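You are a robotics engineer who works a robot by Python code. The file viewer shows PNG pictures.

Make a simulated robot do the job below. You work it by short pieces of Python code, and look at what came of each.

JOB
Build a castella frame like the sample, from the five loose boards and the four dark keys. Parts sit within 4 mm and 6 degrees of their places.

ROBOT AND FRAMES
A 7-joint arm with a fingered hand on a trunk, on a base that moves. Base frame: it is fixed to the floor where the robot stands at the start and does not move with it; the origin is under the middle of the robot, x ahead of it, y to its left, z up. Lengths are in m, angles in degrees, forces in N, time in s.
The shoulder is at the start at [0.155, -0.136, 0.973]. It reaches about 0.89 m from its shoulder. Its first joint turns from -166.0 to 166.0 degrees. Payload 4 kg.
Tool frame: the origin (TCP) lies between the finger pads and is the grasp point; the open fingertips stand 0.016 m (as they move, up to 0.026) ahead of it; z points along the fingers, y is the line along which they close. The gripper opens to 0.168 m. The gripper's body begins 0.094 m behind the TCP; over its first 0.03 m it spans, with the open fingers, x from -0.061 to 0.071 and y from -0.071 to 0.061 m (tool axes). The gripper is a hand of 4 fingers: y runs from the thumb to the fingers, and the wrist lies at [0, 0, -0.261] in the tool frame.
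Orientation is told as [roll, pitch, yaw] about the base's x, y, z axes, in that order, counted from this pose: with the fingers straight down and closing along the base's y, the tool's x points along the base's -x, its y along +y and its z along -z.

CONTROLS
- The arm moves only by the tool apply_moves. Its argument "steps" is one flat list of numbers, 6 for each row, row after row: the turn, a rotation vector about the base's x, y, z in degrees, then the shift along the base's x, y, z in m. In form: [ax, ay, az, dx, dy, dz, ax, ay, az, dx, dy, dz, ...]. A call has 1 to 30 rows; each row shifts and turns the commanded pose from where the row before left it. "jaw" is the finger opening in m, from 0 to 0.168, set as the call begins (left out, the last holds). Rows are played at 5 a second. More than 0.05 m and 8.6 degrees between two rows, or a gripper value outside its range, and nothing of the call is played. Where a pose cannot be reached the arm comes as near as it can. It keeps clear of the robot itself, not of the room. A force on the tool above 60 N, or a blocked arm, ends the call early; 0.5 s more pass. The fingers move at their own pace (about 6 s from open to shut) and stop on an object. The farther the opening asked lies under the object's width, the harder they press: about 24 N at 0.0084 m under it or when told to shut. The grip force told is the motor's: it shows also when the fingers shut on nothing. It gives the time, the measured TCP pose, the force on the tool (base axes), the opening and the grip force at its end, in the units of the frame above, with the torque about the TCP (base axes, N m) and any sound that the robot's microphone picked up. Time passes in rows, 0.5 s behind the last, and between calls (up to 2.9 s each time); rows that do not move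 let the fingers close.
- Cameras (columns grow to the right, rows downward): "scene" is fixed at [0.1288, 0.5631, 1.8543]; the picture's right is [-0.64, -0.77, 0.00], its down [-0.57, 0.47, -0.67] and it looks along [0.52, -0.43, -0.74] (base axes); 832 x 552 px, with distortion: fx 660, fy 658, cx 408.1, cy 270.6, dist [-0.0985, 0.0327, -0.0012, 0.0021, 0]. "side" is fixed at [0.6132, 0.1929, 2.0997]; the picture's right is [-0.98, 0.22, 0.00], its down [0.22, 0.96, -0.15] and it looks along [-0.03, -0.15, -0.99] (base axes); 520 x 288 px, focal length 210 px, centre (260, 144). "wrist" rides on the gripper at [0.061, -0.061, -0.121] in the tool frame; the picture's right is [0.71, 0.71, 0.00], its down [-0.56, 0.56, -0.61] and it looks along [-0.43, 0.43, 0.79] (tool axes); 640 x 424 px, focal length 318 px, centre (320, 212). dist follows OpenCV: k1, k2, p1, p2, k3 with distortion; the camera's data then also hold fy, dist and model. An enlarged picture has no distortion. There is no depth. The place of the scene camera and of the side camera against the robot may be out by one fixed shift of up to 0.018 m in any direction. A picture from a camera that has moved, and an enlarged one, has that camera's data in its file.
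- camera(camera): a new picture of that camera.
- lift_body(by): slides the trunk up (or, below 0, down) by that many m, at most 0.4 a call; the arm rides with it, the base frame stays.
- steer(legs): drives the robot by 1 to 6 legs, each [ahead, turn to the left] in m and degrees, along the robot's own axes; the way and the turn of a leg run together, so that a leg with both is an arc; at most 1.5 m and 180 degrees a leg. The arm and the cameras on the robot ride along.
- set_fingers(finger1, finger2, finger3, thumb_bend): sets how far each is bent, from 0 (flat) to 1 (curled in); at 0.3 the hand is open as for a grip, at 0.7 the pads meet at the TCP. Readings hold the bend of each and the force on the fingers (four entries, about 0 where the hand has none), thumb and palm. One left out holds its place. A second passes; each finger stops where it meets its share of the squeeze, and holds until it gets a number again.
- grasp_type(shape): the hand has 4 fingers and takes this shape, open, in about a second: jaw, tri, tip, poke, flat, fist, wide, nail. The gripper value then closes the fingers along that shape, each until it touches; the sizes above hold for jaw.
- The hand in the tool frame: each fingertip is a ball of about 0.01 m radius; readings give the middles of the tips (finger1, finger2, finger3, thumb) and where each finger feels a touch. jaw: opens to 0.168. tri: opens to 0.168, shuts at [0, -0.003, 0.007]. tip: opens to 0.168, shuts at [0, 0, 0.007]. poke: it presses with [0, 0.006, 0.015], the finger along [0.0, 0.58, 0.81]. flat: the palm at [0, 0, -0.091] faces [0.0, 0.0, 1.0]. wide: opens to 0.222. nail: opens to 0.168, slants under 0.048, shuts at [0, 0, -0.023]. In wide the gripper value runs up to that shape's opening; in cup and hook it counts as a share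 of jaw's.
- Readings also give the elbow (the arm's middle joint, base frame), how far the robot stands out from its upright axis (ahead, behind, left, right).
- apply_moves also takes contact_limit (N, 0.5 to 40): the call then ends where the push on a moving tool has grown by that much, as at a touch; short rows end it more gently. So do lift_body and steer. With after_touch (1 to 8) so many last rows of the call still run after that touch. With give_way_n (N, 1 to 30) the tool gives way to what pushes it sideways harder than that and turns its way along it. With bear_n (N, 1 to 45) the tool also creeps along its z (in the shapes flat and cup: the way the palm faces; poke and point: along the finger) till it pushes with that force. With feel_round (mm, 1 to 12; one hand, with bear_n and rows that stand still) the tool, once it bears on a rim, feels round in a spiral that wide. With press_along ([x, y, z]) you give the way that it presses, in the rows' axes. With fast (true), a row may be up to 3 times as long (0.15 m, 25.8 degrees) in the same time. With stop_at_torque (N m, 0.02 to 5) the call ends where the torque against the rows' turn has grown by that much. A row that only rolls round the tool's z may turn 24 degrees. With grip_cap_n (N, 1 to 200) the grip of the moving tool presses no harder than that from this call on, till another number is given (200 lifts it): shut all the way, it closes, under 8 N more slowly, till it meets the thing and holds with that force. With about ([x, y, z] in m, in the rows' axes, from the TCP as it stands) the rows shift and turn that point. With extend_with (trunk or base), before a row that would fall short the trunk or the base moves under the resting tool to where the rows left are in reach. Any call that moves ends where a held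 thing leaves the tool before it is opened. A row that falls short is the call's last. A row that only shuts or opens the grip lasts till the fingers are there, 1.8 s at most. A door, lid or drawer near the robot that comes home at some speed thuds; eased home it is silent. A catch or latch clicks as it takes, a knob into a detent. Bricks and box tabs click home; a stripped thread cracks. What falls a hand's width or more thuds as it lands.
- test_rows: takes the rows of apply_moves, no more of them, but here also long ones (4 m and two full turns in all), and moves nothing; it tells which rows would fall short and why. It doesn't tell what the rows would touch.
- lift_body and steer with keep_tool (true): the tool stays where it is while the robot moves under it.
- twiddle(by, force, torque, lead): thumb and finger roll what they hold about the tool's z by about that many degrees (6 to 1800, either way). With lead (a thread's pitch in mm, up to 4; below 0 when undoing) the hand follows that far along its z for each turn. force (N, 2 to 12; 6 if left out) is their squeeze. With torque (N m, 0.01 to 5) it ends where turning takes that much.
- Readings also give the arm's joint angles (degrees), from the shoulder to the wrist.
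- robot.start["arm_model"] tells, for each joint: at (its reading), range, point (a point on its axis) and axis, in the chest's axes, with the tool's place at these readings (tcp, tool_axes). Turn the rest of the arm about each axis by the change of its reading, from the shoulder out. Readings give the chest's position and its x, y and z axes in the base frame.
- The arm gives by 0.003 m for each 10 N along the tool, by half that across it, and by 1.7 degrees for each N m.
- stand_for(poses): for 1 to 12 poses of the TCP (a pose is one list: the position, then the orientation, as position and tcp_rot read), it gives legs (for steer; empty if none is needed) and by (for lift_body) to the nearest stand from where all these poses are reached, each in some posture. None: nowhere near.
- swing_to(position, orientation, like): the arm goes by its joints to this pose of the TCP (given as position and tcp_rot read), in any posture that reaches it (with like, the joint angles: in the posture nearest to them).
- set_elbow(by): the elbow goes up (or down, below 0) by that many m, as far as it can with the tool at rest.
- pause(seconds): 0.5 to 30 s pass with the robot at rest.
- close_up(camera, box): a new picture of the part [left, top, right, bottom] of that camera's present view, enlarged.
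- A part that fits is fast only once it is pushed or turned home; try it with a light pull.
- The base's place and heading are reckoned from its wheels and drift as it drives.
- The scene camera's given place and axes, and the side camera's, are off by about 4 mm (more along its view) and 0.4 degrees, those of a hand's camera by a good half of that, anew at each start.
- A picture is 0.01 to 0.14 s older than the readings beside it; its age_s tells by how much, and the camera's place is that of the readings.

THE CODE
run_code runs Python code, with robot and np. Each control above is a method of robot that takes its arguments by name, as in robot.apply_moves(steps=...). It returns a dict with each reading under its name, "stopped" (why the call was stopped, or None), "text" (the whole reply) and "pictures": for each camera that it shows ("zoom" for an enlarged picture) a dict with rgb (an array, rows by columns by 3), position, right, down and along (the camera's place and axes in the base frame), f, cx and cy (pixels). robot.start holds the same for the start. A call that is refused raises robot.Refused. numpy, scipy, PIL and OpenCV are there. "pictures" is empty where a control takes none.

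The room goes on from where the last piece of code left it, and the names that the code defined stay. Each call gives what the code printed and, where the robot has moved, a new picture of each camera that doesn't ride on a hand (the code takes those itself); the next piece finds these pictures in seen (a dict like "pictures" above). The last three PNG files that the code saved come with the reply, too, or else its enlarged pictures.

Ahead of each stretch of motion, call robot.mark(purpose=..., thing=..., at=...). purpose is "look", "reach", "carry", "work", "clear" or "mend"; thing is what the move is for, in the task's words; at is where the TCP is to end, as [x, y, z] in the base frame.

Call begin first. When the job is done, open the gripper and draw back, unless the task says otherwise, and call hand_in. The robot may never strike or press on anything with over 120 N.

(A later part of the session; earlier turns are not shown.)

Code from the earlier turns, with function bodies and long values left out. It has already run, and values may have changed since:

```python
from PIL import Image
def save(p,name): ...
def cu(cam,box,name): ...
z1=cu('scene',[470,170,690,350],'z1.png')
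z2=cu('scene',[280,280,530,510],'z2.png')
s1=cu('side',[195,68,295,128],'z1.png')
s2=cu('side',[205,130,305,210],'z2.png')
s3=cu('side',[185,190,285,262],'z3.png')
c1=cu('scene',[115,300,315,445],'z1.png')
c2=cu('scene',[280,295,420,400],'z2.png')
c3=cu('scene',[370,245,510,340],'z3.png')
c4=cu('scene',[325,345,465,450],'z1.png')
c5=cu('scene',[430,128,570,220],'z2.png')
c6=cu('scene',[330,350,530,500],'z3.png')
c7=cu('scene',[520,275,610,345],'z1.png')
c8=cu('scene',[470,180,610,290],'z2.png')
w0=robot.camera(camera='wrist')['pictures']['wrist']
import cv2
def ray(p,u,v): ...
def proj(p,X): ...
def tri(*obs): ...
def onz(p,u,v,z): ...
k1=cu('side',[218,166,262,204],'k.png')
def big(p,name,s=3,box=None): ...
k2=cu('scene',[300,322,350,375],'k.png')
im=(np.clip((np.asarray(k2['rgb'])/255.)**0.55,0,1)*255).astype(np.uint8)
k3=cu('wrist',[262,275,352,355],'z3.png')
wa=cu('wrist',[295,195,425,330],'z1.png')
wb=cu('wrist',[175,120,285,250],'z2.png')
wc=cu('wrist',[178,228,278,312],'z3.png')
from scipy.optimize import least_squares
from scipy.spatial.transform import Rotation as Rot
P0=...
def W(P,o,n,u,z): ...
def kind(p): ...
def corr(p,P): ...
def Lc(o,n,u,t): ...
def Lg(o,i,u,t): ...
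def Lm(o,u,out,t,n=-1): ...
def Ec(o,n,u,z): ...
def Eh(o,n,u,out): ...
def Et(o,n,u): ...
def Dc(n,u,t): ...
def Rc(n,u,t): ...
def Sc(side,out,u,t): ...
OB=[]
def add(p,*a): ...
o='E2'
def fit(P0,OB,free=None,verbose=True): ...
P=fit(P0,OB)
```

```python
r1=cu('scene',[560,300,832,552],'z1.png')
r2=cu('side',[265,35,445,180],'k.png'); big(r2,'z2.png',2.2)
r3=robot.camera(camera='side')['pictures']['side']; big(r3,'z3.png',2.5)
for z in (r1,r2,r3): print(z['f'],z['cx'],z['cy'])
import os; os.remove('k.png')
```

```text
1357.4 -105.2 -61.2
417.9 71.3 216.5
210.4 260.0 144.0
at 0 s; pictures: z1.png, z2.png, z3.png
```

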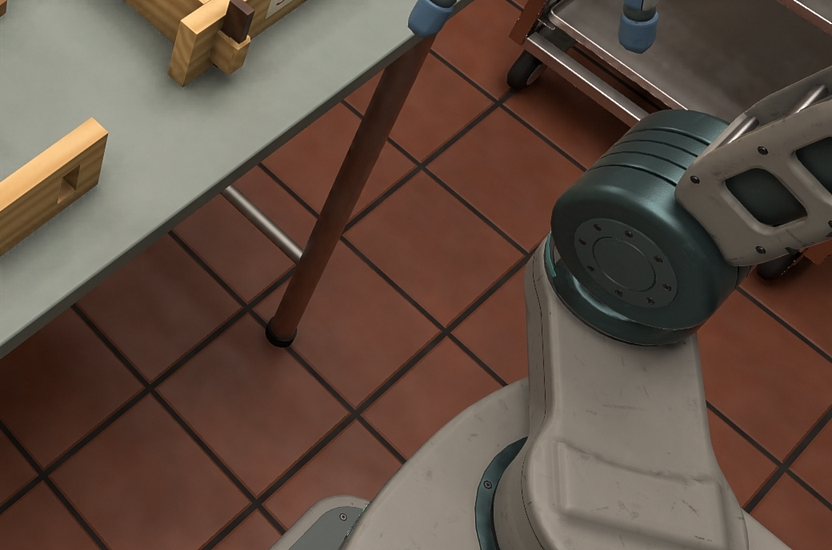

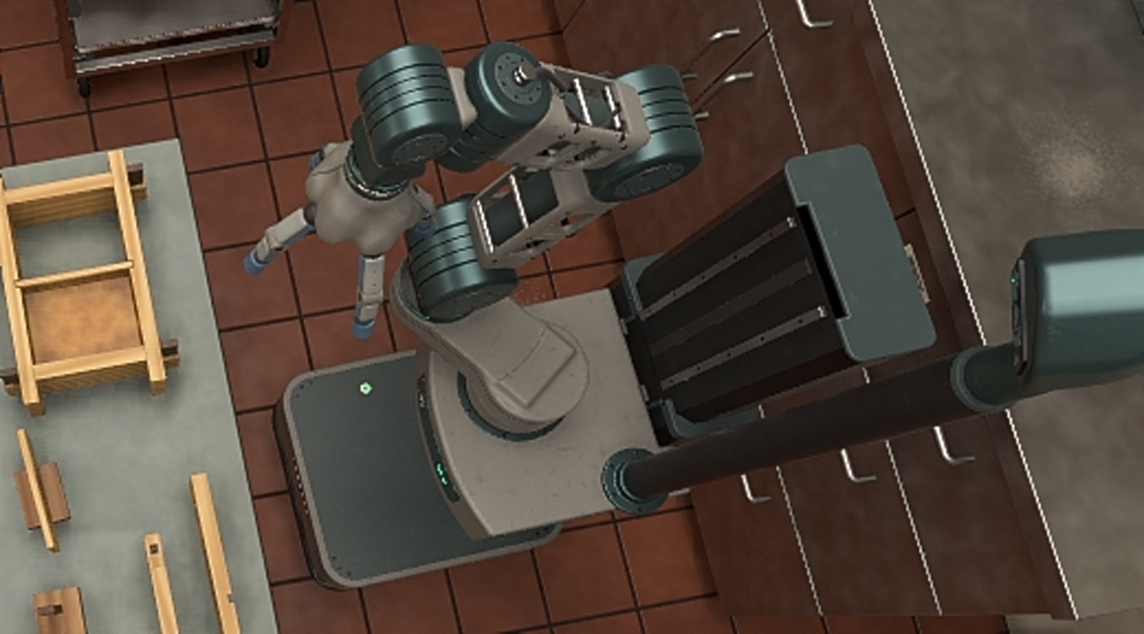

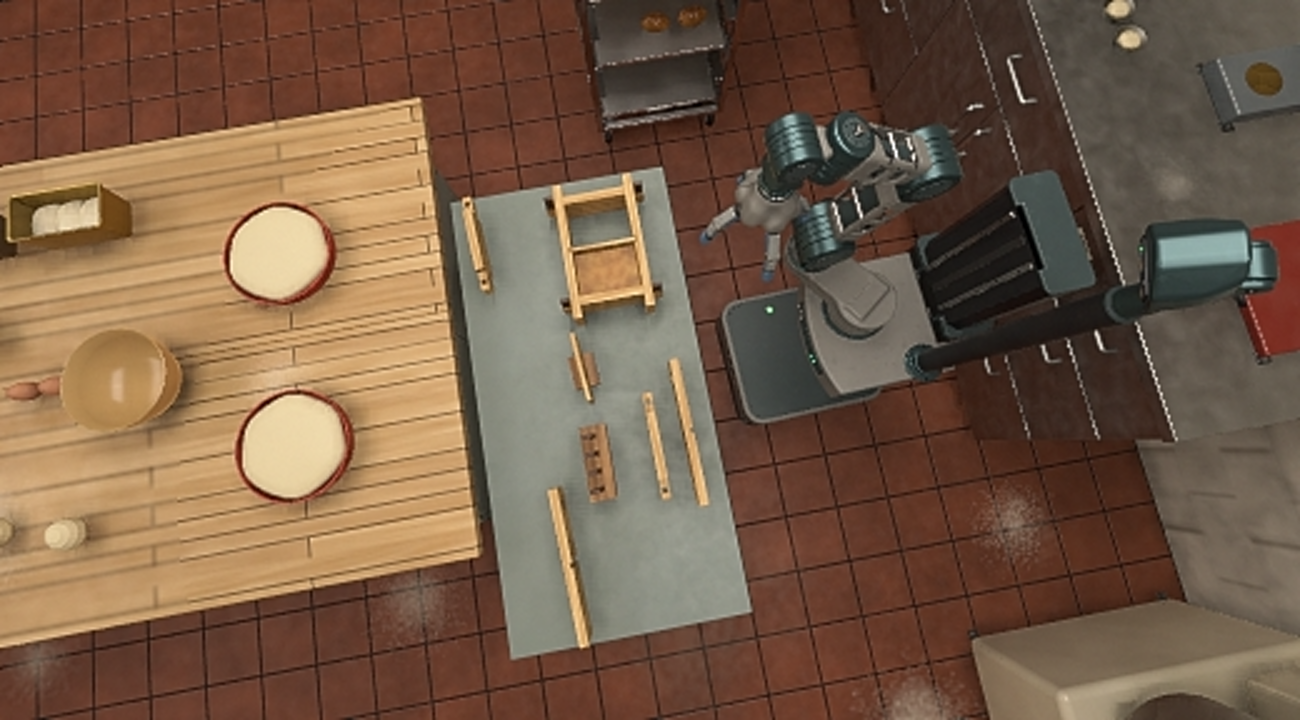

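```python
P['L']=0.33
P=fit(P,OB,[k for k in P if k!='L'])
C=lambda p:corr(p,P)
for n,(u,v) in dict(t1=(664,167),t2=(751,611),t3=(511,659),t4=(451,203)).items(): print(n,onz(C(r3),u/2.5,v/2.5,P['zt']))
sc0=robot.start['pictures']['scene']
def und(p,u,v):
    K=np.array([[p['f'],0,p['cx']],[0,p['fy'],p['cy']],[0,0,1]])
    return cv2.undistortPoints(np.array([[[u,v]]],float),K,np.array(p['dist']),P=K)[0,0]
print('bench corners',tri((C(sc0),*und(sc0,588,93)),(C(r3),421/2.5,98/2.5)),tri((C(sc0),*und(sc0,199,287)),(C(r3),479/2.5,558/2.5)))
for z in (0.8,0.85,0.89):
    print('shelf',z,[onz(C(r2),u/2.2,v/2.2,z) for u,v in ((416,365),(428,455),(475,540),(492,533),(610,290))])
print('base',[onz(C(r2),u/2.2,v/2.2,0.3) for u,v in ((283,400),(335,585))])
print('link', [onz(C(r1),u,v,0.96) for u,v in ((527,265),(560,330),(700,340),(555,440),(720,490))])
print('link tri', tri((C(r1),560,445),(C(r2),497/2.2,376/2.2)),tri((C(r1),720,487),(C(r2),549/2.2,324/2.2)))
print('ring', tri((C(r1),487,485),(C(r2),463/2.2,400/2.2)))
print('leg',onz(C(r1),280,335,0))
for poses in ([[0.906,-0.346,0.91,0,0,45],[0.83,0.424,0.91,0,0,45],[0.51,0.2,0.91,0,0,45]],[[0.906,-0.346,0.91,0,0,45]],[[0.83,0.424,0.91,0,0,45]],[[0.62,0.45,0.91,0,0,45]]):
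    print(robot.stand_for(poses=poses)['text'])
```

```text
rms 0.7070430231503629 [(11, (449, 319), array([-0.9,  2.1]))]
zt 0.8397±0.0027; H 0.0795±0.0002; T 0.0197±0.0001; m 0.1252±0.0001; mw 0.0209±0.0002; m0 0.0187±0.0003; m1 0.0602±0.0003; gw 0.0112±0.0003; gd 0.0059±0.0002; Lb 0.1496±0.0002; Te 0.0197±0.0002; t0 0.0200±0.0003; t1 0.0597±0.0002; tl 0.0423±0.0002; h0 0.0194±0.0002; h1 0.0316±0.0002; hw 0.0105±0.0002; DL 0.1603±0.0003; DT 0.0098±0.0003; DH 0.0915±0.0007; Dc 0.0086±0.0004; RL 0.1695±0.0003; RW 0.0593±0.0003; RH 0.0392±0.0003; Ax 0.5115±0.0022; Ay 0.1986±0.0022; Aa -1.0403±0.1406; Bx 0.8305±0.0025; By 0.4238±0.0025; Ba 0.7553±0.1486; E1x 0.5885±0.0023; E1y 0.2149±0.0022; E1a -1.8187±0.1427; E2x 0.9065±0.0023; E2y -0.3465±0.0026; E2a 1.6944±0.1524; Dx 0.7188±0.0022; Dy 0.0065±0.0023; Da 3.1060±0.1746; Rx 0.7279±0.0023; Ry 0.2231±0.0024; Ra -2.2568±0.1636; Sx 0.6108±0.0022; Sy -0.2690±0.0022; Sa -1.9820±0.1437; sc0 -0.0012±0.0026; sc1 -0.0005±0.0025; sc2 -0.0050±0.0033; sc3 -0.2763±0.0558; sc4 -0.1037±0.1019; sc5 -0.2185±0.1036; sd0 0.0008±0.0027; sd1 0.0001±0.0026; sd2 0.0025±0.0032; sd3 0.0742±0.1320; sd4 0.2363±0.1730; sd5 -0.1562±0.1428; wr0 -0.0006±0.0018; wr1 -0.0003±0.0018; wr2 0.0002±0.0028; wr3 0.0987±0.0757; wr4 -0.1736±0.1060; wr5 0.0335±0.1141; cs0 -0.0054±0.0037; cs1 0.0113±0.0033; cs2 0.0052±0.0037
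t1 [ 0.4145 -0.4718  0.8397]
t2 [0.4596 0.6227 0.8397]
t3 [1.0068 0.604  0.8397]
t4 [ 0.9657 -0.4916  0.8397]
bench corners (array([ 0.9773, -0.749 ,  0.9013]), [np.float64(0.0005679933370440071), np.float64(0.0005679933370441577)]) (array([1.0173, 0.3653, 0.9026]), [np.float64(0.002625501954814464), np.float64(0.0026255019548147465)])
shelf 0.8 [array([ 0.1511, -0.0731,  0.8   ]), array([0.1688, 0.06  , 0.8   ]), array([0.1355, 0.1929, 0.8   ]), array([0.1092, 0.1886, 0.8   ]), array([-0.1602, -0.1222,  0.8   ])]
shelf 0.85 [array([ 0.1686, -0.0625,  0.85  ]), array([0.1856, 0.0655, 0.85  ]), array([0.1536, 0.1934, 0.85  ]), array([0.1283, 0.1892, 0.85  ]), array([-0.1308, -0.1097,  0.85  ])]
shelf 0.89 [array([ 0.1826, -0.054 ,  0.89  ]), array([0.1991, 0.0699, 0.89  ]), array([0.1681, 0.1937, 0.89  ]), array([0.1436, 0.1896, 0.89  ]), array([-0.1072, -0.0997,  0.89  ])]
base [array([ 0.2566, -0.1669,  0.3   ]), array([0.2451, 0.2145, 0.3   ])]
link [array([ 0.2037, -0.097 ,  0.96  ]), array([ 0.1594, -0.0701,  0.96  ]), array([ 0.0919, -0.1398,  0.96  ]), array([0.1171, 0.0031, 0.96  ]), array([ 0.0294, -0.051 ,  0.96  ])]
link tri (array([ 0.1109, -0.0009,  0.9575]), [np.float64(0.0031642302817838234), np.float64(0.0031642302817837535)]) (array([ 0.029 , -0.0524,  0.964 ]), [np.float64(0.0024989779168287846), np.float64(0.002498977916828752)])
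ring (array([0.1266, 0.006 , 0.8643]), [np.float64(0.004462732048007792), np.float64(0.004462732048007838)])
leg [ 0.4563 -0.4345  0.    ]
legs: [[0.0, 11.3], [0.3824, 0.0], [0.0, 18.7]]
by: -0.1
legs: [[0.0, -11.3], [0.3824, 0.0], [0.0, 11.3]]
by: -0.1
legs: [[0.0, 38.7], [0.4802, 0.0], [0.0, -38.7]]
by: -0.1
legs: [[0.0, 45.0], [0.3182, 0.0], [0.0, -45.0]]
by: 0.0
at 0 s; pictures: scene, side
```

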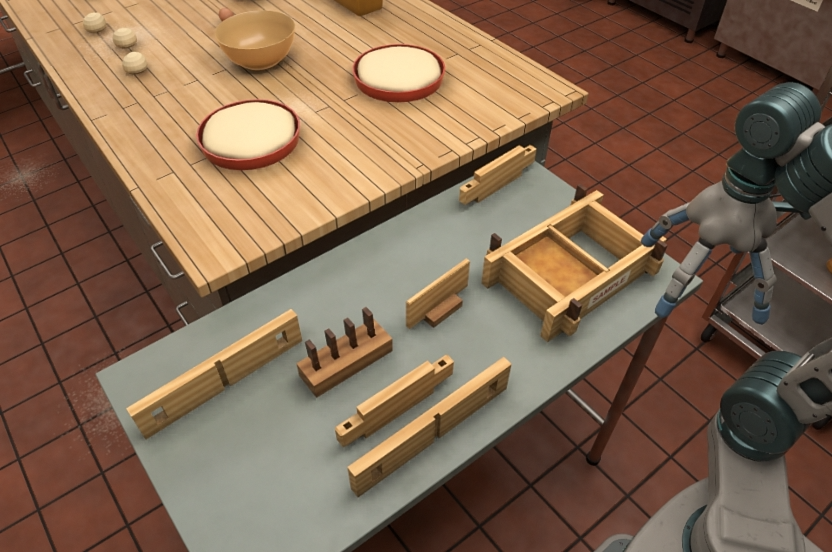

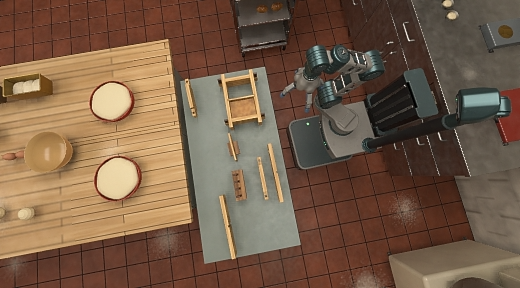

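```python
import time
from scipy.ndimage import map_coordinates, gaussian_filter1d
D=dict(L=.33,T=.02,H=.08,m=.125,mw=.0212,m0=.019,m1=.061,gw=.0114,gd=.006,Lb=.15,t0=.02,t1=.06,tl=.042,tL=.045,tc=.002,h0=.0194,h1=.0316,hw=.0105,DL=.16,DT=.01,Dc=.003,RL=.17,RW=.06,RH=.04,
       ks=.0105,kt=.009,kh=.022,kH=.045,kL=.055)
def rect(ax,c,a0,a1,b0,b1):
    o=[i for i in range(3) if i!=ax];pts=[]
    for a,b in ((a0,b0),(a1,b0),(a1,b1),(a0,b1)):
        p=[0,0,0];p[ax]=c;p[o[0]]=a;p[o[1]]=b;pts.append(p)
    return [(pts[i],pts[(i+1)%4]) for i in range(4)]
def boxe(x0,x1,y0,y1,z0,z1):
    return rect(2,z0,x0,x1,y0,y1)+rect(2,z1,x0,x1,y0,y1)+[([x,y,z0],[x,y,z1]) for x in (x0,x1) for y in (y0,y1)]
def model(k,D):
    d=type('d',(),D);E=[];B=[];t=d.T/2
    if k=='L':
        l=d.L/2;g=d.gw/2
        poly=[(t,-l),(t,l),(-t,l),(-t,g),(-t+d.gd,g),(-t+d.gd,-g),(-t,-g),(-t,-l)]
        for i,a in enumerate(poly):
            b=poly[(i+1)%8];E+=[([*a,0],[*b,0]),([*a,d.H],[*b,d.H]),([*a,0],[*a,d.H])]
        B+=[(-t+d.gd,t,-g-.001,g+.001,0,d.H)]
        for s in (-1,1):
            E+=boxe(-t,t,s*d.m-d.mw/2,s*d.m+d.mw/2,d.m0,d.m1)
            for a,b,z0,z1 in ((g,d.m-d.mw/2,0,d.H),(d.m+d.mw/2,l,0,d.H),(g,l,0,d.m0),(g,l,d.m1,d.H)): B+=[(-t,t,*sorted((s*a,s*b)),z0,z1)]
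    if k=='E':
        l=d.Lb/2;E+=rect(2,0,-t,t,-l,l)+rect(2,d.H,-t,t,-l,l);B+=[(-t,t,-l,l,0,d.H),(-t,t,-l-d.tl,l+d.tl,d.t0,d.t1),(-t+d.tc,t-d.tc,-l-d.tL,l+d.tL,d.t0+d.tc,d.t1-d.tc)]
        for s in (-1,1):
            for n in (-t,t):
                E+=[([n,s*l,0],[n,s*l,d.t0]),([n,s*l,d.t1],[n,s*l,d.H]),([n,s*l,d.t0],[n,s*(l+d.tl),d.t0]),([n,s*l,d.t1],[n,s*(l+d.tl),d.t1])]
            E+=[([-t,s*l,d.t1],[t,s*l,d.t1])]+rect(2,d.t1,-d.hw/2,d.hw/2,s*(l+d.h0),s*(l+d.h1))
    if k=='D':
        l=d.DL/2;t=d.DT/2;E+=rect(2,d.H-d.Dc,-t,t,-l,l)+[([x,y,d.Dc],[x,y,d.H-d.Dc]) for x in (-t,t) for y in (-l,l)]
        i=D.get('Di',.0015);E+=rect(2,d.H,-t+i,t-i,-l+i,l-i)+rect(2,d.Dc,-t,t,-l,l);B+=[(-t,t,-l,l,d.Dc,d.H-d.Dc),(-t+i,t-i,-l+i,l-i,0,d.H)]
    if k=='R':
        b=(-d.RW/2,d.RW/2,-d.RL/2,d.RL/2,0,d.RH);E+=boxe(*b);B+=[b]
    if k=='K':  # origin: shaft axis, under the head
        h=(-d.ks/2,-d.ks/2+d.kh,-d.kt/2,d.kt/2,0,d.kH);s=(-d.ks/2,d.ks/2,-d.kt/2,d.kt/2,-d.kL,0);E+=boxe(*h)+boxe(*s)[8:];B+=[h,s]
    return np.array(E,float),np.array(B,float)
def TT(x,y,z,yaw=0,rx=0,ry=0):
    T=np.eye(4);T[:3,:3]=(Rot.from_euler('z',yaw,degrees=True)*Rot.from_euler('xy',[rx,ry],degrees=True)).as_matrix();T[:3,3]=x,y,z;return T
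def ap(T,X): return np.asarray(X)@T[:3,:3].T+T[:3,3]
def show(T):
    e=Rot.from_matrix(T[:3,:3]).as_euler('xyz',degrees=True);return 'xyz %.4f %.4f %.4f yaw %.2f rx %.2f ry %.2f'%(*T[:3,3],e[2],e[0],e[1])
ZT=0.84
parts={n:[k,TT(P[n+'x'],P[n+'y'],ZT+(0.006 if n=='D' else 0),P[n+'a'])] for n,k in dict(A='L',B='L',E1='E',E2='E',D='D',R='R').items()}
S=TT(P['Sx'],P['Sy'],ZT,P['Sa'])
parts.update(SL1=['L',S@TT(.085,0,0,0)],SL2=['L',S@TT(-.085,0,0,180)],SE1=['E',S@TT(0,.125,0,90)],SE2=['E',S@TT(0,-.125,0,90)])
def visible(X,cam,parts,D):
    ok=np.ones(len(X),bool)
    for n,(k,T) in parts.items():
        Ti=np.linalg.inv(T);x=ap(Ti,X);d=ap(Ti,cam)-x;d[np.abs(d)<1e-9]=1e-9
        for b in model(k,D)[1]:
            lo=b[0::2]+1e-4;hi=b[1::2]-1e-4;a=(lo-x)/d;c=(hi-x)/d
            t0=np.minimum(a,c).max(1);t1=np.maximum(a,c).min(1);ok&=~((t1>t0)&(t1>0)&(t0<1))
    return ok
def measure(p,cp,n,parts,D,rng,step=9,thr=2.0):
    k,T=parts[n];E=model(k,D)[0]
    if 'fl' not in p:
        p['fl']=np.asarray(p['rgb']).astype(np.float32)
    im=p['fl'];Hh,Ww=im.shape[:2];I=[];Tt=[]
    for i,e in enumerate(E):
        w=ap(T,e)
        if ((w-cp['position'])@cp['along']).min()<0.02: continue
        uv=proj(cp,w);l=np.linalg.norm(uv[1]-uv[0]);m=int(min(l,6000)/step)
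        if l<12: continue
        for t in np.linspace(5/l,1-5/l,max(m,1)): I.append(i);Tt.append(t)
    if not I: return None
    I=np.array(I);Tt=np.array(Tt)[:,None];X=ap(T,E[I,0]*(1-Tt)+E[I,1]*Tt);uv=proj(cp,X)
    ok=(uv[:,0]>rng+4)&(uv[:,0]<Ww-rng-4)&(uv[:,1]>rng+4)&(uv[:,1]<Hh-rng-4)
    if ok.sum()==0: return None
    I,Tt,X,uv=I[ok],Tt[ok],X[ok],uv[ok];ok=visible(X,cp['position'],parts,D)
    if 'occ' in p: ok&=p['occ'](X,cp)
    if ok.sum()==0: return None
    I,Tt,X,uv=I[ok],Tt[ok],X[ok],uv[ok]
    dw=(E[I,1]-E[I,0])@T[:3,:3].T;dw/=np.linalg.norm(dw,axis=1)[:,None]
    tg=proj(cp,X+dw*1e-4)-uv;tg/=np.linalg.norm(tg,axis=1)[:,None];nr=np.stack([-tg[:,1],tg[:,0]],1)
    s=np.arange(-rng-3,rng+3.01,.5);a=np.arange(-3,3.1,1.)
    G=(uv[:,None,None]+nr[:,None,None]*s[None,:,None,None]+tg[:,None,None]*a[None,None,:,None]-0.5).astype(np.float32)
    pr=cv2.remap(im,G[...,0].reshape(len(I),-1),G[...,1].reshape(len(I),-1),cv2.INTER_LINEAR,borderMode=cv2.BORDER_REPLICATE).reshape(len(I),len(s),len(a),3).mean(2)
    g=np.linalg.norm(gaussian_filter1d(pr,1.6,axis=1,order=1),axis=2)*2
    pk=np.zeros_like(g,bool);pk[:,1:-1]=(g[:,1:-1]>g[:,:-2])&(g[:,1:-1]>=g[:,2:]);pk&=(np.abs(s)<=rng)
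    sc=np.where(pk,np.sqrt(g)*np.exp(-.5*(s/(rng*.9))**2),0);j=sc.argmax(1).clip(1,len(s)-2);r=np.arange(len(I))
    ok=(sc[r,j]>0)&(g[r,j]>thr);y0,y1,y2=g[r,j-1],g[r,j],g[r,j+1];off=s[j]+.25*(y0-y2)/np.minimum(y0-2*y1+y2,-1e-6)
    if ok.sum()==0: return None
    return dict(p=p,n=n,I=I[ok],t=Tt[ok],uv=(uv+nr*off[:,None])[ok],nr=nr[ok],w=np.minimum(1,y1[ok]/10))
def camT(p):
    R=np.stack([p['right'],p['down'],p['along']],1);U,_,Vt=np.linalg.svd(R);T=np.eye(4);T[:3,:3]=U@Vt;T[:3,3]=p['position'];return T
def withT(p,T): return dict(position=T[:3,3],right=T[:3,0],down=T[:3,1],along=T[:3,2],f=p['f'],cx=p['cx'],cy=p['cy'])
cams=dict(sc=camT(C(c1)),sd=camT(C(s1)),w0=camT(C(w0)))
def CP(p,cams_=None): return withT(p,(cams_ or cams)[p['cam']])
def dT(v):
    T=np.eye(4);T[:3,:3]=Rot.from_rotvec(np.radians(v[3:6])).as_matrix();T[:3,3]=np.asarray(v[:3])*1e-3;return T
def efit(pics,names,free,fcams={},fdims=[],rngs=(8,4,3),verbose=True,sig=1.0):
    # free: part -> 6 prior sigmas (mm,deg; 0=fixed), in the part's own axes; fcams the same for cameras
    p0={n:parts[n][1].copy() for n in free};c0={c:cams[c].copy() for c in fcams};d0=dict(D)
    idx=[('p',n,i,s[i]) for n,s in free.items() for i in range(6) if s[i]]+[('c',n,i,s[i]) for n,s in fcams.items() for i in range(6) if s[i]]+[('d',n,0,2.) for n in fdims]
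    sg=np.array([i[3] for i in idx],float);x=np.zeros(len(idx))
    def setx(x):
        v={}
        for (t,n,i,_),a in zip(idx,x): v.setdefault((t,n),np.zeros(6))[i]=a
        for (t,n),a in v.items():
            if t=='p': parts[n][1]=p0[n]@dT(a)
            elif t=='c': cams[n]=c0[n]@dT(a)
            else: D[n]=d0[n]+a[0]*1e-3
    def res(x):
        setx(x);Ms={k:model(k,D)[0] for k in {parts[n][0] for n in names}};r=[]
        for m in M:
            k,T=parts[m['n']];E=Ms[k];X=ap(T,E[m['I'],0]*(1-m['t'])+E[m['I'],1]*m['t'])
            r.append(((proj(CP(m['p']),X)-m['uv'])*m['nr']).sum(1))
        return r
    for rng in rngs:
        setx(x);M=[m for p in pics for n in names if (m:=measure(p,CP(p),n,parts,D,rng))]
        w0_=np.concatenate([m['w']*m['p'].get('wt',1) for m in M])
        r=np.concatenate(res(x));J=np.stack([(np.concatenate(res(x+np.eye(len(x))[i]*.01))-r)/.01 for i in range(len(x))],1);dx=np.zeros(len(x))
        for c in np.geomspace(rng/1.5,max(.7,rng/6),14):
            e=r+J@dx;w=w0_/(1+(e/c)**2)**2/sig**2/6
            A=J.T@(J*w[:,None])+np.diag(1/sg**2);dx=-np.linalg.solve(A,J.T@(w*r)+x/sg**2)
        x=x+dx
    R=res(x);sd=np.sqrt(np.diag(np.linalg.inv(A)))
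    for m,r in zip(M,R): m['r']=r
    if verbose:
        for n in names:
            o=''
            for c in sorted({m['p']['cam'] for m in M if m['n']==n}):
                r=np.concatenate([m['r'] for m in M if m['n']==n and m['p']['cam']==c]);o+=' %s:%d/%d med %.2f'%(c,(abs(r)<1).sum(),len(r),np.median(abs(r)))
            print(n,show(parts[n][1]),'sd',np.array([s for i,s in zip(idx,sd) if i[:2]==('p',n)]).round(2),o)
        for c in fcams: print(c,np.array([a for i,a in zip(idx,x) if i[:2]==('c',c)]).round(2),'sd',np.array([s for i,s in zip(idx,sd) if i[:2]==('c',c)]).round(2))
        if fdims: print({n:round(float(D[n])*1e3,2) for n in fdims})
    return M
def overlay(p,name,names=None,M=None,s=1):
    im=cv2.resize(np.asarray(p['rgb']).astype(np.uint8),None,fx=s,fy=s,interpolation=cv2.INTER_CUBIC).copy();cp=CP(p)
    for n in names or parts:
        k,T=parts[n]
        X=np.concatenate([ap(T,np.linspace(e[0],e[1],max(3,int(np.linalg.norm(e[1]-e[0])/.0015)))) for e in model(k,D)[0]])
        X=X[visible(X,cp['position'],parts,D)&((X-cp['position'])@cp['along']>.02)]
        for u,v in proj(cp,X)*s-.5:
            if 0<=u<im.shape[1] and 0<=v<im.shape[0]: cv2.circle(im,(int(u*16),int(v*16)),10,(0,60,255),-1,cv2.LINE_AA,4)
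    for m in M or []:
        if m['p'] is p:
            for (u,v),r in zip(m['uv']*s-.5,m['r']): cv2.circle(im,(int(u*16),int(v*16)),16,(0,255,0) if abs(r)<1 else (255,0,0),-1,cv2.LINE_AA,4)
    if name: Image.fromarray(im).save(name)
    return im
for p in (z1,z2,c1,c2,c3,c4,c5,c6,c7,c8,k2): p['cam']='sc'
for p in (s1,s2,s3,k1): p['cam']='sd'
for p in (wa,wb,wc,k3,w0): p['cam']='w0'
def zoom_at(cam,X,z=6):
    if cam=='scene':
        x=ap(np.linalg.inv(cams['sc']),X);K=np.array([[sc0['f'],0,sc0['cx']],[0,sc0['fy'],sc0['cy']],[0,0,1]])
        u,v=cv2.projectPoints(x[None],np.zeros(3),np.zeros(3),K,np.array(sc0['dist']))[0][0,0];Wd,Hh=832,552
    else: u,v=proj(withT(r3,cams['sd']),X);Wd,Hh=520,288
    w,h=Wd/z/2,Hh/z/2;u=np.clip(u,w,Wd-w);v=np.clip(v,h,Hh-h)
    p=robot.close_up(camera=cam,box=[int(round(a)) for a in (u-w,v-h,u+w,v+h)])['pictures']['zoom'];p['cam']='sc' if cam=='scene' else 'sd';return p
t0=time.time()
sds=[zoom_at('side',np.array([x,y,.9]),5.5) for x,y in ((.72,-.35),(.62,-.1),(.62,.12),(.66,.3),(.75,.48))]
print(time.time()-t0)
pics0=[z1,c1,c2,c3,c4,c5,c6,c7,c8,wa,wb,wc,k3]+sds
PL=[20,20,0,0,0,5]
names=list(parts);fr={n:PL for n in names};fr['D']=[20,20,5,2,2,5]
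M=efit(pics0,names,fr,dict(sc=[5,5,5,.3,.3,.3],sd=[5,5,5,.3,.3,.3],w0=[1,1,2,.1,.1,.1]),['T','H','m','mw','m0','m1','gw','gd','Lb','t0','t1','h0','h1','hw','DL','DT','Dc','RL','RW','RH'],rngs=(5,3,3))
print(time.time()-t0)
overlay(c4,'z1.png',M=M);overlay(c3,'z2.png',M=M);overlay(sds[3],'z3.png',M=M,s=2);
```

```text
1.0994815826416016
A xyz 0.5117 0.1983 0.8400 yaw -1.12 rx 0.00 ry 0.00 sd [1.22 1.16 0.09]  sc:532/535 med 0.04 sd:155/161 med 0.05 w0:244/255 med 0.16
B xyz 0.8304 0.4233 0.8400 yaw 0.74 rx 0.00 ry 0.00 sd [1.44 1.4  0.1 ]  sc:469/478 med 0.07 sd:155/160 med 0.12 w0:64/77 med 0.22
E1 xyz 0.5887 0.2145 0.8400 yaw -1.82 rx 0.00 ry 0.00 sd [1.24 1.2  0.1 ]  sc:547/549 med 0.07 sd:108/108 med 0.11 w0:192/192 med 0.13
E2 xyz 0.9063 -0.3467 0.8400 yaw 1.74 rx 0.00 ry 0.00 sd [1.26 1.52 0.11]  sc:321/321 med 0.09 sd:65/65 med 0.05
D xyz 0.7188 0.0061 0.8460 yaw 3.27 rx 0.04 ry 0.21 sd [1.17 1.29 0.21 0.11 0.15 0.12]  sc:359/383 med 0.08 sd:100/123 med 0.50 w0:238/262 med 0.10
R xyz 0.7280 0.2229 0.8400 yaw -2.17 rx 0.00 ry 0.00 sd [1.27 1.29 0.11]  sc:424/429 med 0.09 sd:95/96 med 0.08 w0:268/269 med 0.13
SL1 xyz 0.6957 -0.2721 0.8400 yaw -2.10 rx 0.00 ry 0.00 sd [1.16 1.28 0.1 ]  sc:456/507 med 0.08 sd:115/132 med 0.11 w0:34/43 med 0.09
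SL2 xyz 0.5257 -0.2659 0.8400 yaw 177.91 rx 0.00 ry 0.00 sd [1.14 1.18 0.1 ]  sc:422/442 med 0.11 sd:105/125 med 0.15 w0:118/125 med 0.11
SE1 xyz 0.6153 -0.1440 0.8400 yaw 87.91 rx 0.00 ry 0.00 sd [1.22 1.14 0.11]  sc:329/332 med 0.12 sd:56/64 med 0.07 w0:64/76 med 0.13
SE2 xyz 0.6058 -0.3940 0.8400 yaw 87.98 rx 0.00 ry 0.00 sd [1.29 1.27 0.21]  sc:158/163 med 0.07 sd:54/55 med 0.06
sc [ 0.6  -0.05  0.62  0.02 -0.01  0.02] sd [1.67 1.27 1.09 0.05 0.07 0.07]
sd [ 0.87  0.33  1.18  0.02 -0.05  0.09] sd [2.64 2.62 1.1  0.11 0.12 0.09]
w0 [-0.01  0.07 -0.11  0.01 -0.02 -0.02] sd [0.96 0.89 0.95 0.04 0.07 0.07]
{'T': 19.9, 'H': 79.76, 'm': 125.13, 'mw': 21.11, 'm0': 19.05, 'm1': 60.54, 'gw': 11.34, 'gd': 6.02, 'Lb': 149.41, 't0': 20.11, 't1': 59.74, 'h0': 19.32, 'h1': 31.65, 'hw': 10.97, 'DL': 160.71, 'DT': 10.12, 'Dc': 2.98, 'RL': 169.95, 'RW': 59.83, 'RH': 39.59}
2.698951244354248
at 0 s; pictures: z1.png, z2.png, z3.png
```

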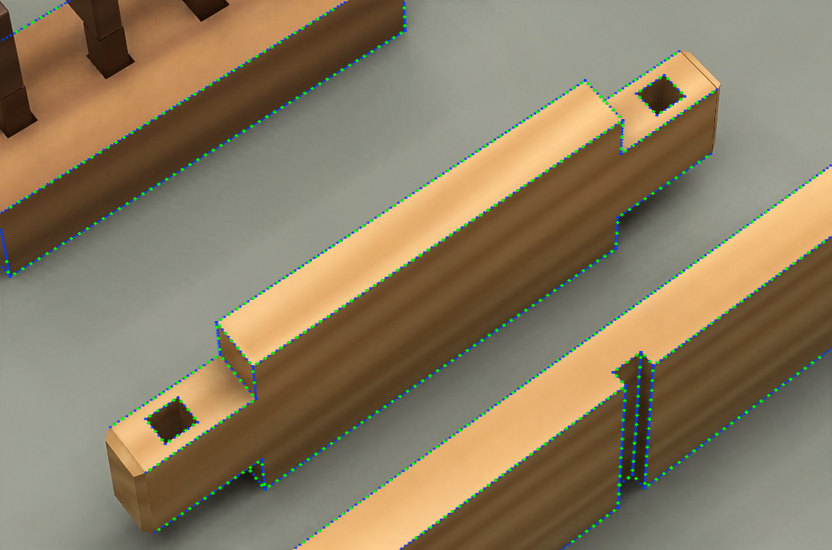

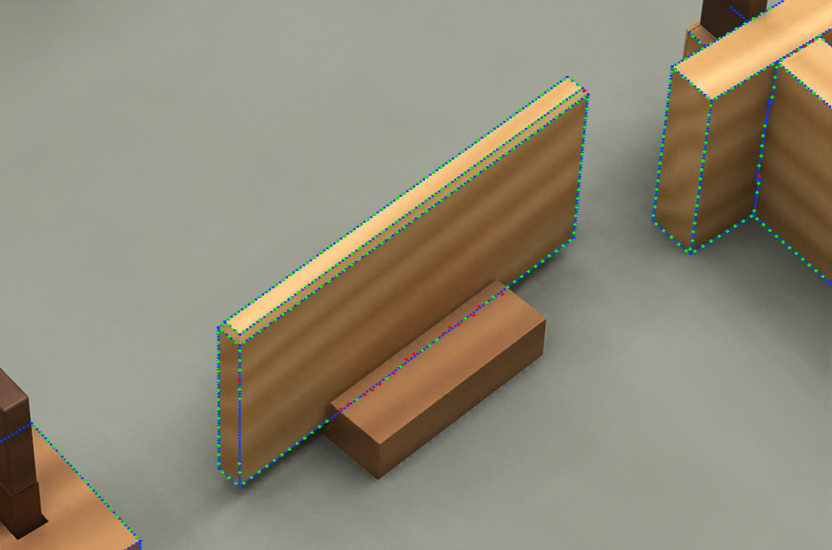

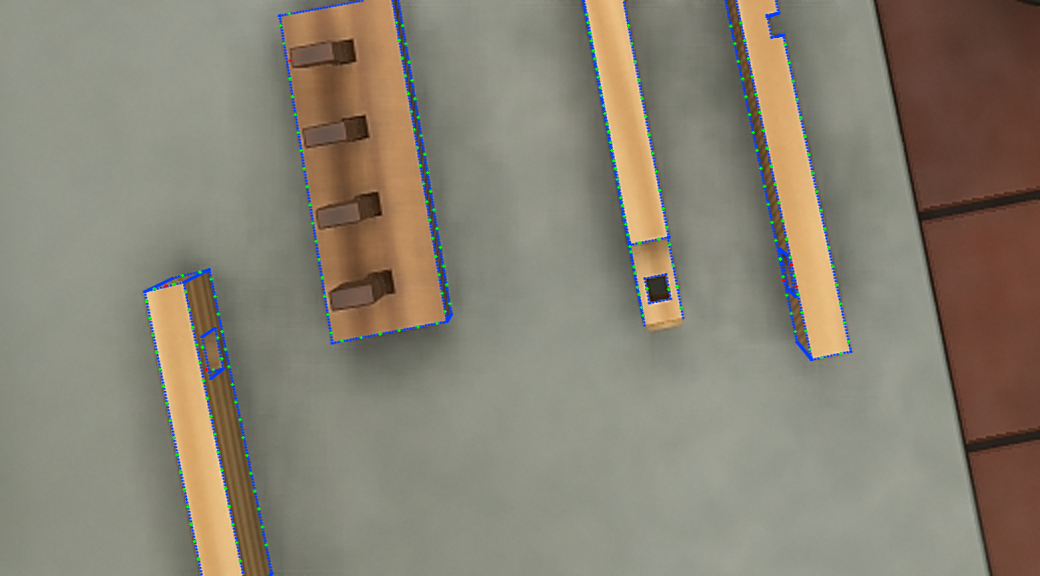

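```python
TR=parts['R'][1];TRi=np.linalg.inv(TR)
def onplane(p,u,v,T,ax,c):
    o,d=ray(CP(p),u,v);Ti=np.linalg.inv(T);o=ap(Ti,o);d=Ti[:3,:3]@d;return o+d*(c-o[ax])/d[ax]
for uv in ((323,511),(381,475),(283,463),(518,392),(574,358),(478,346)): print('hole',onplane(k2,*uv,TR,2,.04))
for uv in ((209,208),(275,287),(306,432),(241,355),(275,399)): print('key',onplane(k2,*uv,TR,1,.065))
T1=parts['E1'][1]
for uv in ((106,441),(133,478),(141,531),(116,497)): print('tip',[onplane(c4,*uv,T1,1,y) for y in (.120,.121)])
```

```text
hole [-0.0062  0.0659  0.04  ]
hole [-0.0061  0.054   0.04  ]
hole [0.0063 0.0661 0.04  ]
hole [-0.006   0.0257  0.04  ]
hole [-0.0059  0.014   0.04  ]
hole [0.0064 0.026  0.04  ]
key [0.0194 0.065  0.0995]
key [-0.0016  0.065   0.1004]
key [-0.0033  0.065   0.0598]
key [0.0181 0.065  0.0581]
key [0.0071 0.065  0.0575]
tip [array([0.0078, 0.12  , 0.0576]), array([0.0057, 0.121 , 0.0619])]
tip [array([-0.0072,  0.12  ,  0.0559]), array([-0.0093,  0.121 ,  0.0602])]
tip [array([-0.0069,  0.12  ,  0.0203]), array([-0.009 ,  0.121 ,  0.0247])]
tip [array([0.0073, 0.12  , 0.0215]), array([0.0052, 0.121 , 0.0259])]
at 0 s; pictures: none, as the robot has not moved
```

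```python
D.update(ks=.011,kt=.010,kh=.022,kH=.042,kL=.052,kst=.010,tL=.0453,tc=.002)
_model=model
def model(k,D):
    if k=='K':
        d=type('d',(),D)
        h=(-d.ks/2,-d.ks/2+d.kh,-d.kt/2,d.kt/2,0,d.kH);s=(-d.ks/2,d.ks/2,-d.kst/2,d.kst/2,-d.kL,0)
        return np.array(boxe(*h)+boxe(*s)[8:],float),np.array([h,s],float)
    return _model(k,D)
for i,y in enumerate((-.06,-.02,.02,.06)): parts['K%d'%(i+1)]=['K',TR@TT(.0018,y,.0585,0,0,2.2)]
kz=[zoom_at('scene',ap(TR,[0,y,.07]),8) for y in (-.04,.04)]
KN=['K1','K2','K3','K4']
M=efit(kz+[k3,sds[3],sds[2]],KN,{n:[3,3,3,3,3,5] for n in KN},{},['ks','kt','kh','kH','kst'],rngs=(8,5,4,3))
for n in KN: print(n,show(TRi@parts[n][1]))
overlay(kz[0],'z1.png',KN,M);overlay(k3,'z2.png',KN,M,s=1.5)
parts['SK']=['K',parts['SE1'][1]@TT(0,.1005,.06,90)]
M=efit([c7,wb,sds[1]],['SK'],{'SK':[3,3,5,3,3,5]},rngs=(12,8,5,3))
print(show(np.linalg.inv(parts['SE1'][1])@parts['SK'][1]));overlay(c7,'z3.png',['SK'],M);
```

```text
K1 xyz 0.7279 0.1628 0.8982 yaw -1.90 rx 0.08 ry 2.66 sd [0.22 0.13 0.29 0.26 0.44 0.63]  sc:113/131 med 0.27 sd:8/12 med 0.67 w0:50/58 med 0.22
K2 xyz 0.7293 0.2028 0.8982 yaw -1.82 rx 0.18 ry 2.61 sd [0.23 0.12 0.3  0.23 0.42 0.57]  sc:133/156 med 0.24 sd:8/10 med 0.72 w0:48/52 med 0.20
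K3 xyz 0.7308 0.2428 0.8983 yaw -1.70 rx 0.21 ry 2.63 sd [0.24 0.12 0.31 0.22 0.42 0.53]  sc:139/168 med 0.26 sd:4/7 med 0.80 w0:48/51 med 0.19
K4 xyz 0.7323 0.2828 0.8984 yaw -1.68 rx 0.19 ry 2.63 sd [0.25 0.12 0.35 0.25 0.47 0.59]  sc:106/142 med 0.22 sd:5/6 med 0.49 w0:34/34 med 0.17
{'ks': 9.77, 'kt': 9.29, 'kh': 21.27, 'kH': 41.45, 'kst': 10.34}
K1 xyz 0.0021 -0.0601 0.0582 yaw 0.27 rx 0.08 ry 2.66
K2 xyz 0.0021 -0.0200 0.0582 yaw 0.36 rx 0.18 ry 2.61
K3 xyz 0.0020 0.0200 0.0583 yaw 0.48 rx 0.21 ry 2.63
K4 xyz 0.0020 0.0601 0.0584 yaw 0.49 rx 0.19 ry 2.63
SK xyz 0.5146 -0.1403 0.9003 yaw 178.26 rx -0.03 ry -0.13 sd [0.25 0.31 0.34 0.42 0.51 1.05]  sc:53/70 med 0.14 sd:6/6 med 0.32 w0:34/37 med 0.31
xyz -0.0000 0.1008 0.0603 yaw 90.34 rx -0.03 ry -0.13
at 0 s; pictures: z1.png, z2.png, z3.png
```

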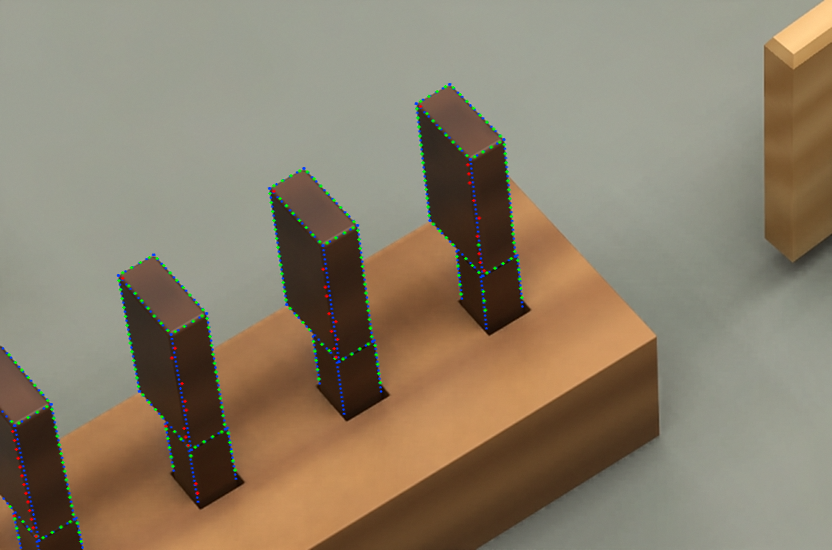

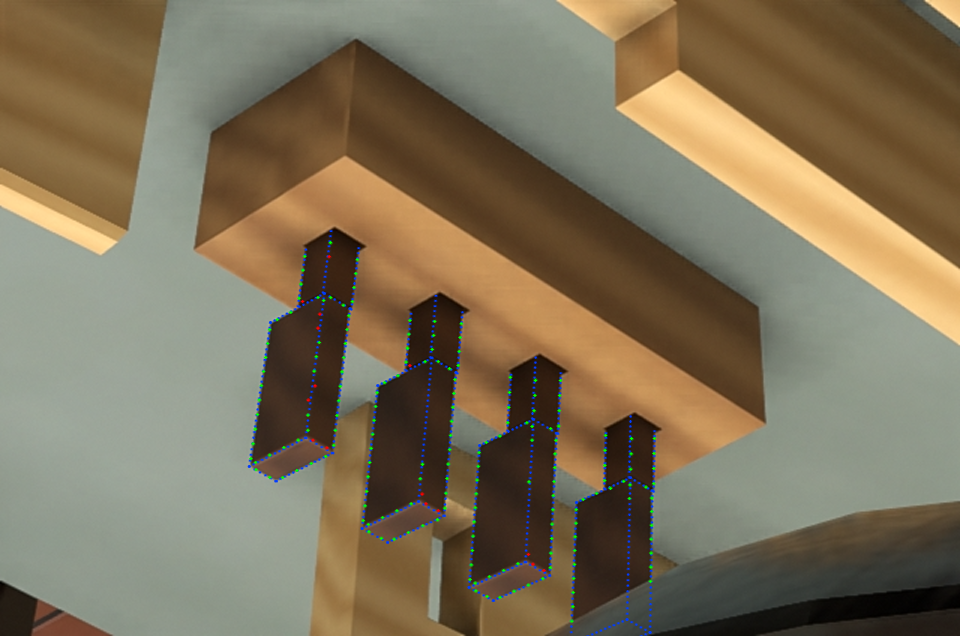

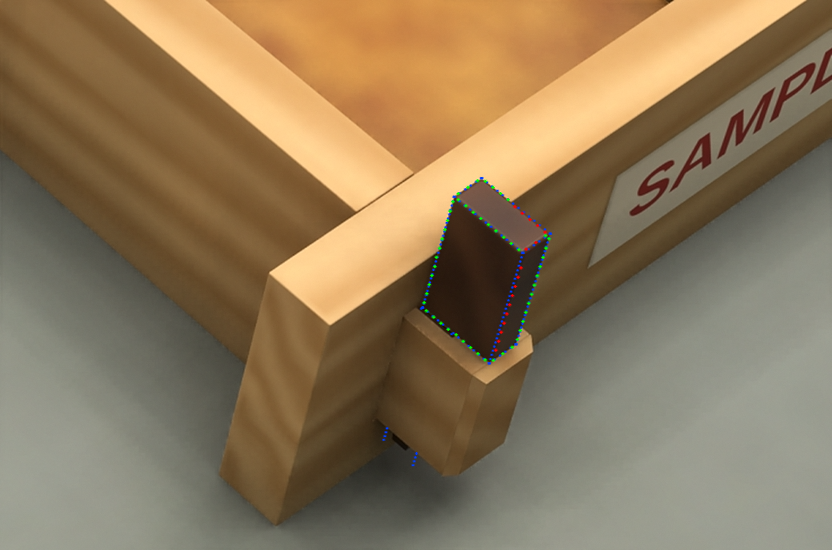

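```python
del parts['SK']
D.update(ks=.010,kst=.0101)
print('counter',onz(CP(dict(r3,cam='sd')),1040/2.5,30/2.5,.9),onz(CP(dict(r3,cam='sd')),1170/2.5,440/2.5,.9))
def brief(r):
    global last; last=r
    print('t',r['clock'],'stop',r['stopped'],'pos',r['position'],'rot',r['tcp_rot'],'F',r['wrist_force'],'Tq',r['ft_torque'],'gap',r['finger_gap'],'ff',r['finger_force'],r['finger forces'])
    print('   q',r['joint angles'],'trunk',r['trunk travel left (down, up)'],'base',r['robot x, y, heading'],'elbow',r['elbow'])
    for l in r['text'].split('\n'):
        if 'sound' in l.lower() or 'heard' in l.lower(): print('   ',l)
    return r
robot.mark(purpose='reach',thing='far end board',at=[0.906,-0.347,0.915])
brief(robot.lift_body(by=0.05,keep_tool=True))
r=brief(robot.steer(legs=[[0,-51.4],[0.243,31.4]]))
print(r['text'])
```

```text
counter [-0.6046 -0.5997  0.9   ] [-0.5487  0.4557  0.9   ]
t 1.4 stop None pos [0.3274, -0.1386, 1.1773] rot [0.0, 0.0, -0.1] F [0.7, 0.4, 0.6] Tq [-0.01, 0.01, -0.01] gap 0.1679 ff 0.0 [0.1, 0.0, 0.0, 0.1, 0.0, 0.0]
   q [56.3, -56.2, -29.6, 108.3, -0.1, 101.2, -90.0] trunk [-0.587, 0.003] base [-0.0013, 0.0022, -0.2] elbow [0.0557, -0.1381, 1.3471]
t 6.1 stop None pos [0.462, -0.38, 1.1795] rot [0.0, 0.1, -19.5] F [1.0, 0.2, -0.6] Tq [-0.01, -0.01, -0.02] gap 0.1679 ff 0.1 [0.0, 0.0, 0.0, 0.0, 0.0, 0.0]
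   q [56.2, -56.2, -29.6, 108.2, 0.0, 101.4, -90.1] trunk [-0.586, 0.004] base [0.1958, -0.1425, -19.7] elbow [0.2041, -0.2887, 1.3462]
clock: 6.1
position: [0.462, -0.38, 1.1795]
tcp_rot: [0.0, 0.1, -19.5]
wrist_force: [1.0, 0.2, -0.6]
ft_torque: [-0.01, -0.01, -0.02]
finger_gap: 0.1679
finger_force: 0.1
shape: jaw
bend: [0.3, 0.3, 0.3, 0.3]
finger forces: [0.0, 0.0, 0.0, 0.0, 0.0, 0.0]
fingertips: [[0.0927, -0.0002, 0.006], [0.0003, 0.0925, 0.0072], [-0.0936, 0.0007, 0.0065], [-0.0003, -0.0926, 0.0074]]
joint angles: [56.2, -56.2, -29.6, 108.2, 0.0, 101.4, -90.1]
elbow: [0.2041, -0.2887, 1.3462]
trunk travel left (down, up): [-0.586, 0.004]
robot x, y, heading: [0.1958, -0.1425, -19.7]
stands out: [0.433, 0.255, 0.267, 0.267]
chest position: [0.1983, -0.1409, 1.1011]
chest axes: [[0.9424, -0.3344, 0.0002], [0.3344, 0.9424, 0.0001], [-0.0002, 0.0, 1.0]]
at 6 s; pictures: scene, side
```

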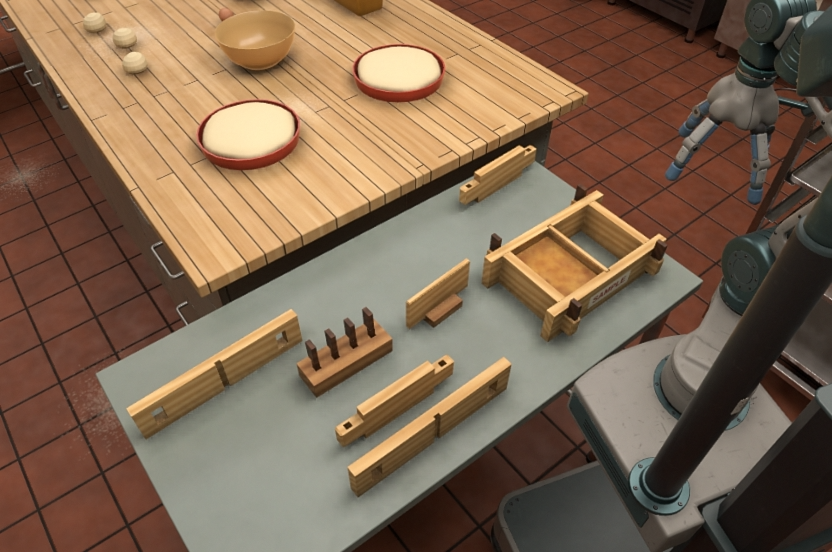

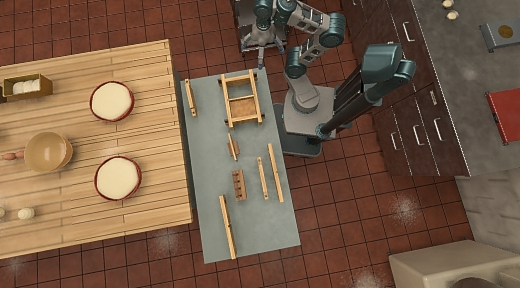

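```python
R0=np.diag([-1.,1,-1]);inv=np.linalg.inv
def toolT(r):
    T=np.eye(4);T[:3,:3]=Rot.from_euler('xyz',r['tcp_rot'],degrees=True).as_matrix()@R0;T[:3,3]=r['position'];return T
F0=np.eye(4);F0[:3,:3]=R0
def tool(x,y,z,yaw,rx=0,ry=0): return TT(x,y,z,yaw,rx,ry)@F0
def showt(T): return show(T@F0)
def v6(T): return np.r_[T[:3,3]*1e3,np.degrees(Rot.from_matrix(T[:3,:3]).as_rotvec())].round(2)
G=np.eye(4)   # world <- robot readings
XC=inv(toolT(robot.start))@camT(w0); XC0=XC.copy()
LOG=[dict(tag='w0',rep=toolT(robot.start),stand=0)];stand=1
def wshot(tag,tiles=2):
    r=robot.camera(camera='wrist');p=r['pictures']['wrist'];p['cam']=tag
    rep=camT(p)@inv(XC0);cams[tag]=G@rep@XC;out=[]
    for i in range(tiles):
        for j in range(tiles):
            q=robot.close_up(camera='wrist',box=[i*640//tiles,j*424//tiles,(i+1)*640//tiles,(j+1)*424//tiles])['pictures']['zoom'];q['cam']=tag;out.append(q)
    LOG[:]=[l for l in LOG if l['tag']!=tag]+[dict(tag=tag,rep=rep,stand=stand,full=p,pics=out,r=r)]
    return p,out
def wzoom(tag,X,z=4):
    full=[l for l in LOG if l['tag']==tag][0]['full'];u,v=proj(CP(full),X);w,h=320/z,212/z;u=np.clip(u,w,640-w);v=np.clip(v,h,424-h)
    q=robot.close_up(camera='wrist',box=[int(round(a)) for a in (u-w,v-h,u+w,v+h)])['pictures']['zoom'];q['cam']=tag;return q
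p,t=wshot('w1');print(LOG[-1]['r'].keys(),showt(LOG[-1]['rep']),v6(XC))
SN=['SL1','SL2','SE1','SE2','E2','D','R','A','E1','B']
M=efit([p],SN,{},{'w1':[10,10,10,1,1,1]},rngs=(6,4,3),verbose=False)
M=efit(t,SN,{},{'w1':[10,10,10,1,1,1]},rngs=(4,3))
print('true',showt(cams['w1']@inv(XC)));print('w0  ',showt(cams['w0']@inv(XC)))
overlay(p,'z1.png',s=2)
def rows_to(Ta,Tb):
    return np.r_[np.degrees(Rot.from_matrix(Tb[:3,:3]@Ta[:3,:3].T).as_rotvec()),Tb[:3,3]-Ta[:3,3]]
a=toolT(last);b=tool(.88,-.347,1.0,-43.3);c=tool(.9063,-.3467,.912,-43.3);d=tool(.88,-.34,1.05,-43.3)
print(robot.test_rows(steps=list(np.r_[rows_to(a,b),rows_to(b,c),rows_to(c,d)]))['text'])
```

```text
dict_keys(['stopped', 'text', 'taken', 'pictures']) xyz 0.4607 -0.3814 1.1789 yaw -19.58 rx -0.05 ry -0.06 [  61.1   -59.51 -120.1   -35.93  -14.74   43.28]
SL1 xyz 0.6957 -0.2721 0.8400 yaw -2.10 rx 0.00 ry 0.00 sd []  w1:107/117 med 0.12
SL2 xyz 0.5257 -0.2659 0.8400 yaw 177.91 rx 0.00 ry 0.00 sd []  w1:150/154 med 0.08
SE1 xyz 0.6153 -0.1440 0.8400 yaw 87.91 rx 0.00 ry 0.00 sd []  w1:48/54 med 0.22
SE2 xyz 0.6058 -0.3940 0.8400 yaw 87.98 rx 0.00 ry 0.00 sd []  w1:80/80 med 0.12
E2 xyz 0.9063 -0.3467 0.8400 yaw 1.74 rx 0.00 ry 0.00 sd []  w1:71/74 med 0.22
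D xyz 0.7188 0.0061 0.8460 yaw 3.27 rx 0.04 ry 0.21 sd []  w1:22/44 med 0.96
R xyz 0.7280 0.2229 0.8400 yaw -2.17 rx 0.00 ry 0.00 sd []  w1:2/8 med 1.91
A xyz 0.5117 0.1983 0.8400 yaw -1.12 rx 0.00 ry 0.00 sd []  w1:19/30 med 0.21
E1 xyz 0.5887 0.2145 0.8400 yaw -1.82 rx 0.00 ry 0.00 sd []  w1:7/15 med 1.12
B xyz 0.8304 0.4233 0.8400 yaw 0.74 rx 0.00 ry 0.00 sd []  w1:9/17 med 0.71
w1 [-0.68 -1.03  0.03 -0.12  0.08  0.03] sd [0.92 1.04 0.54 0.11 0.1  0.05]
true xyz 0.4575 -0.3862 1.1777 yaw -20.17 rx -0.20 ry -0.03
w0   xyz 0.3279 -0.1396 1.1773 yaw -0.23 rx -0.18 ry -0.03
every row is in reach
fingertips at the last pose, as now bent (base frame): [[0.811, -0.276, 1.042], [0.943, -0.272, 1.042], [0.947, -0.404, 1.042], [0.815, -0.408, 1.042]]
at 6 s; pictures: scene, side, z1.png
```

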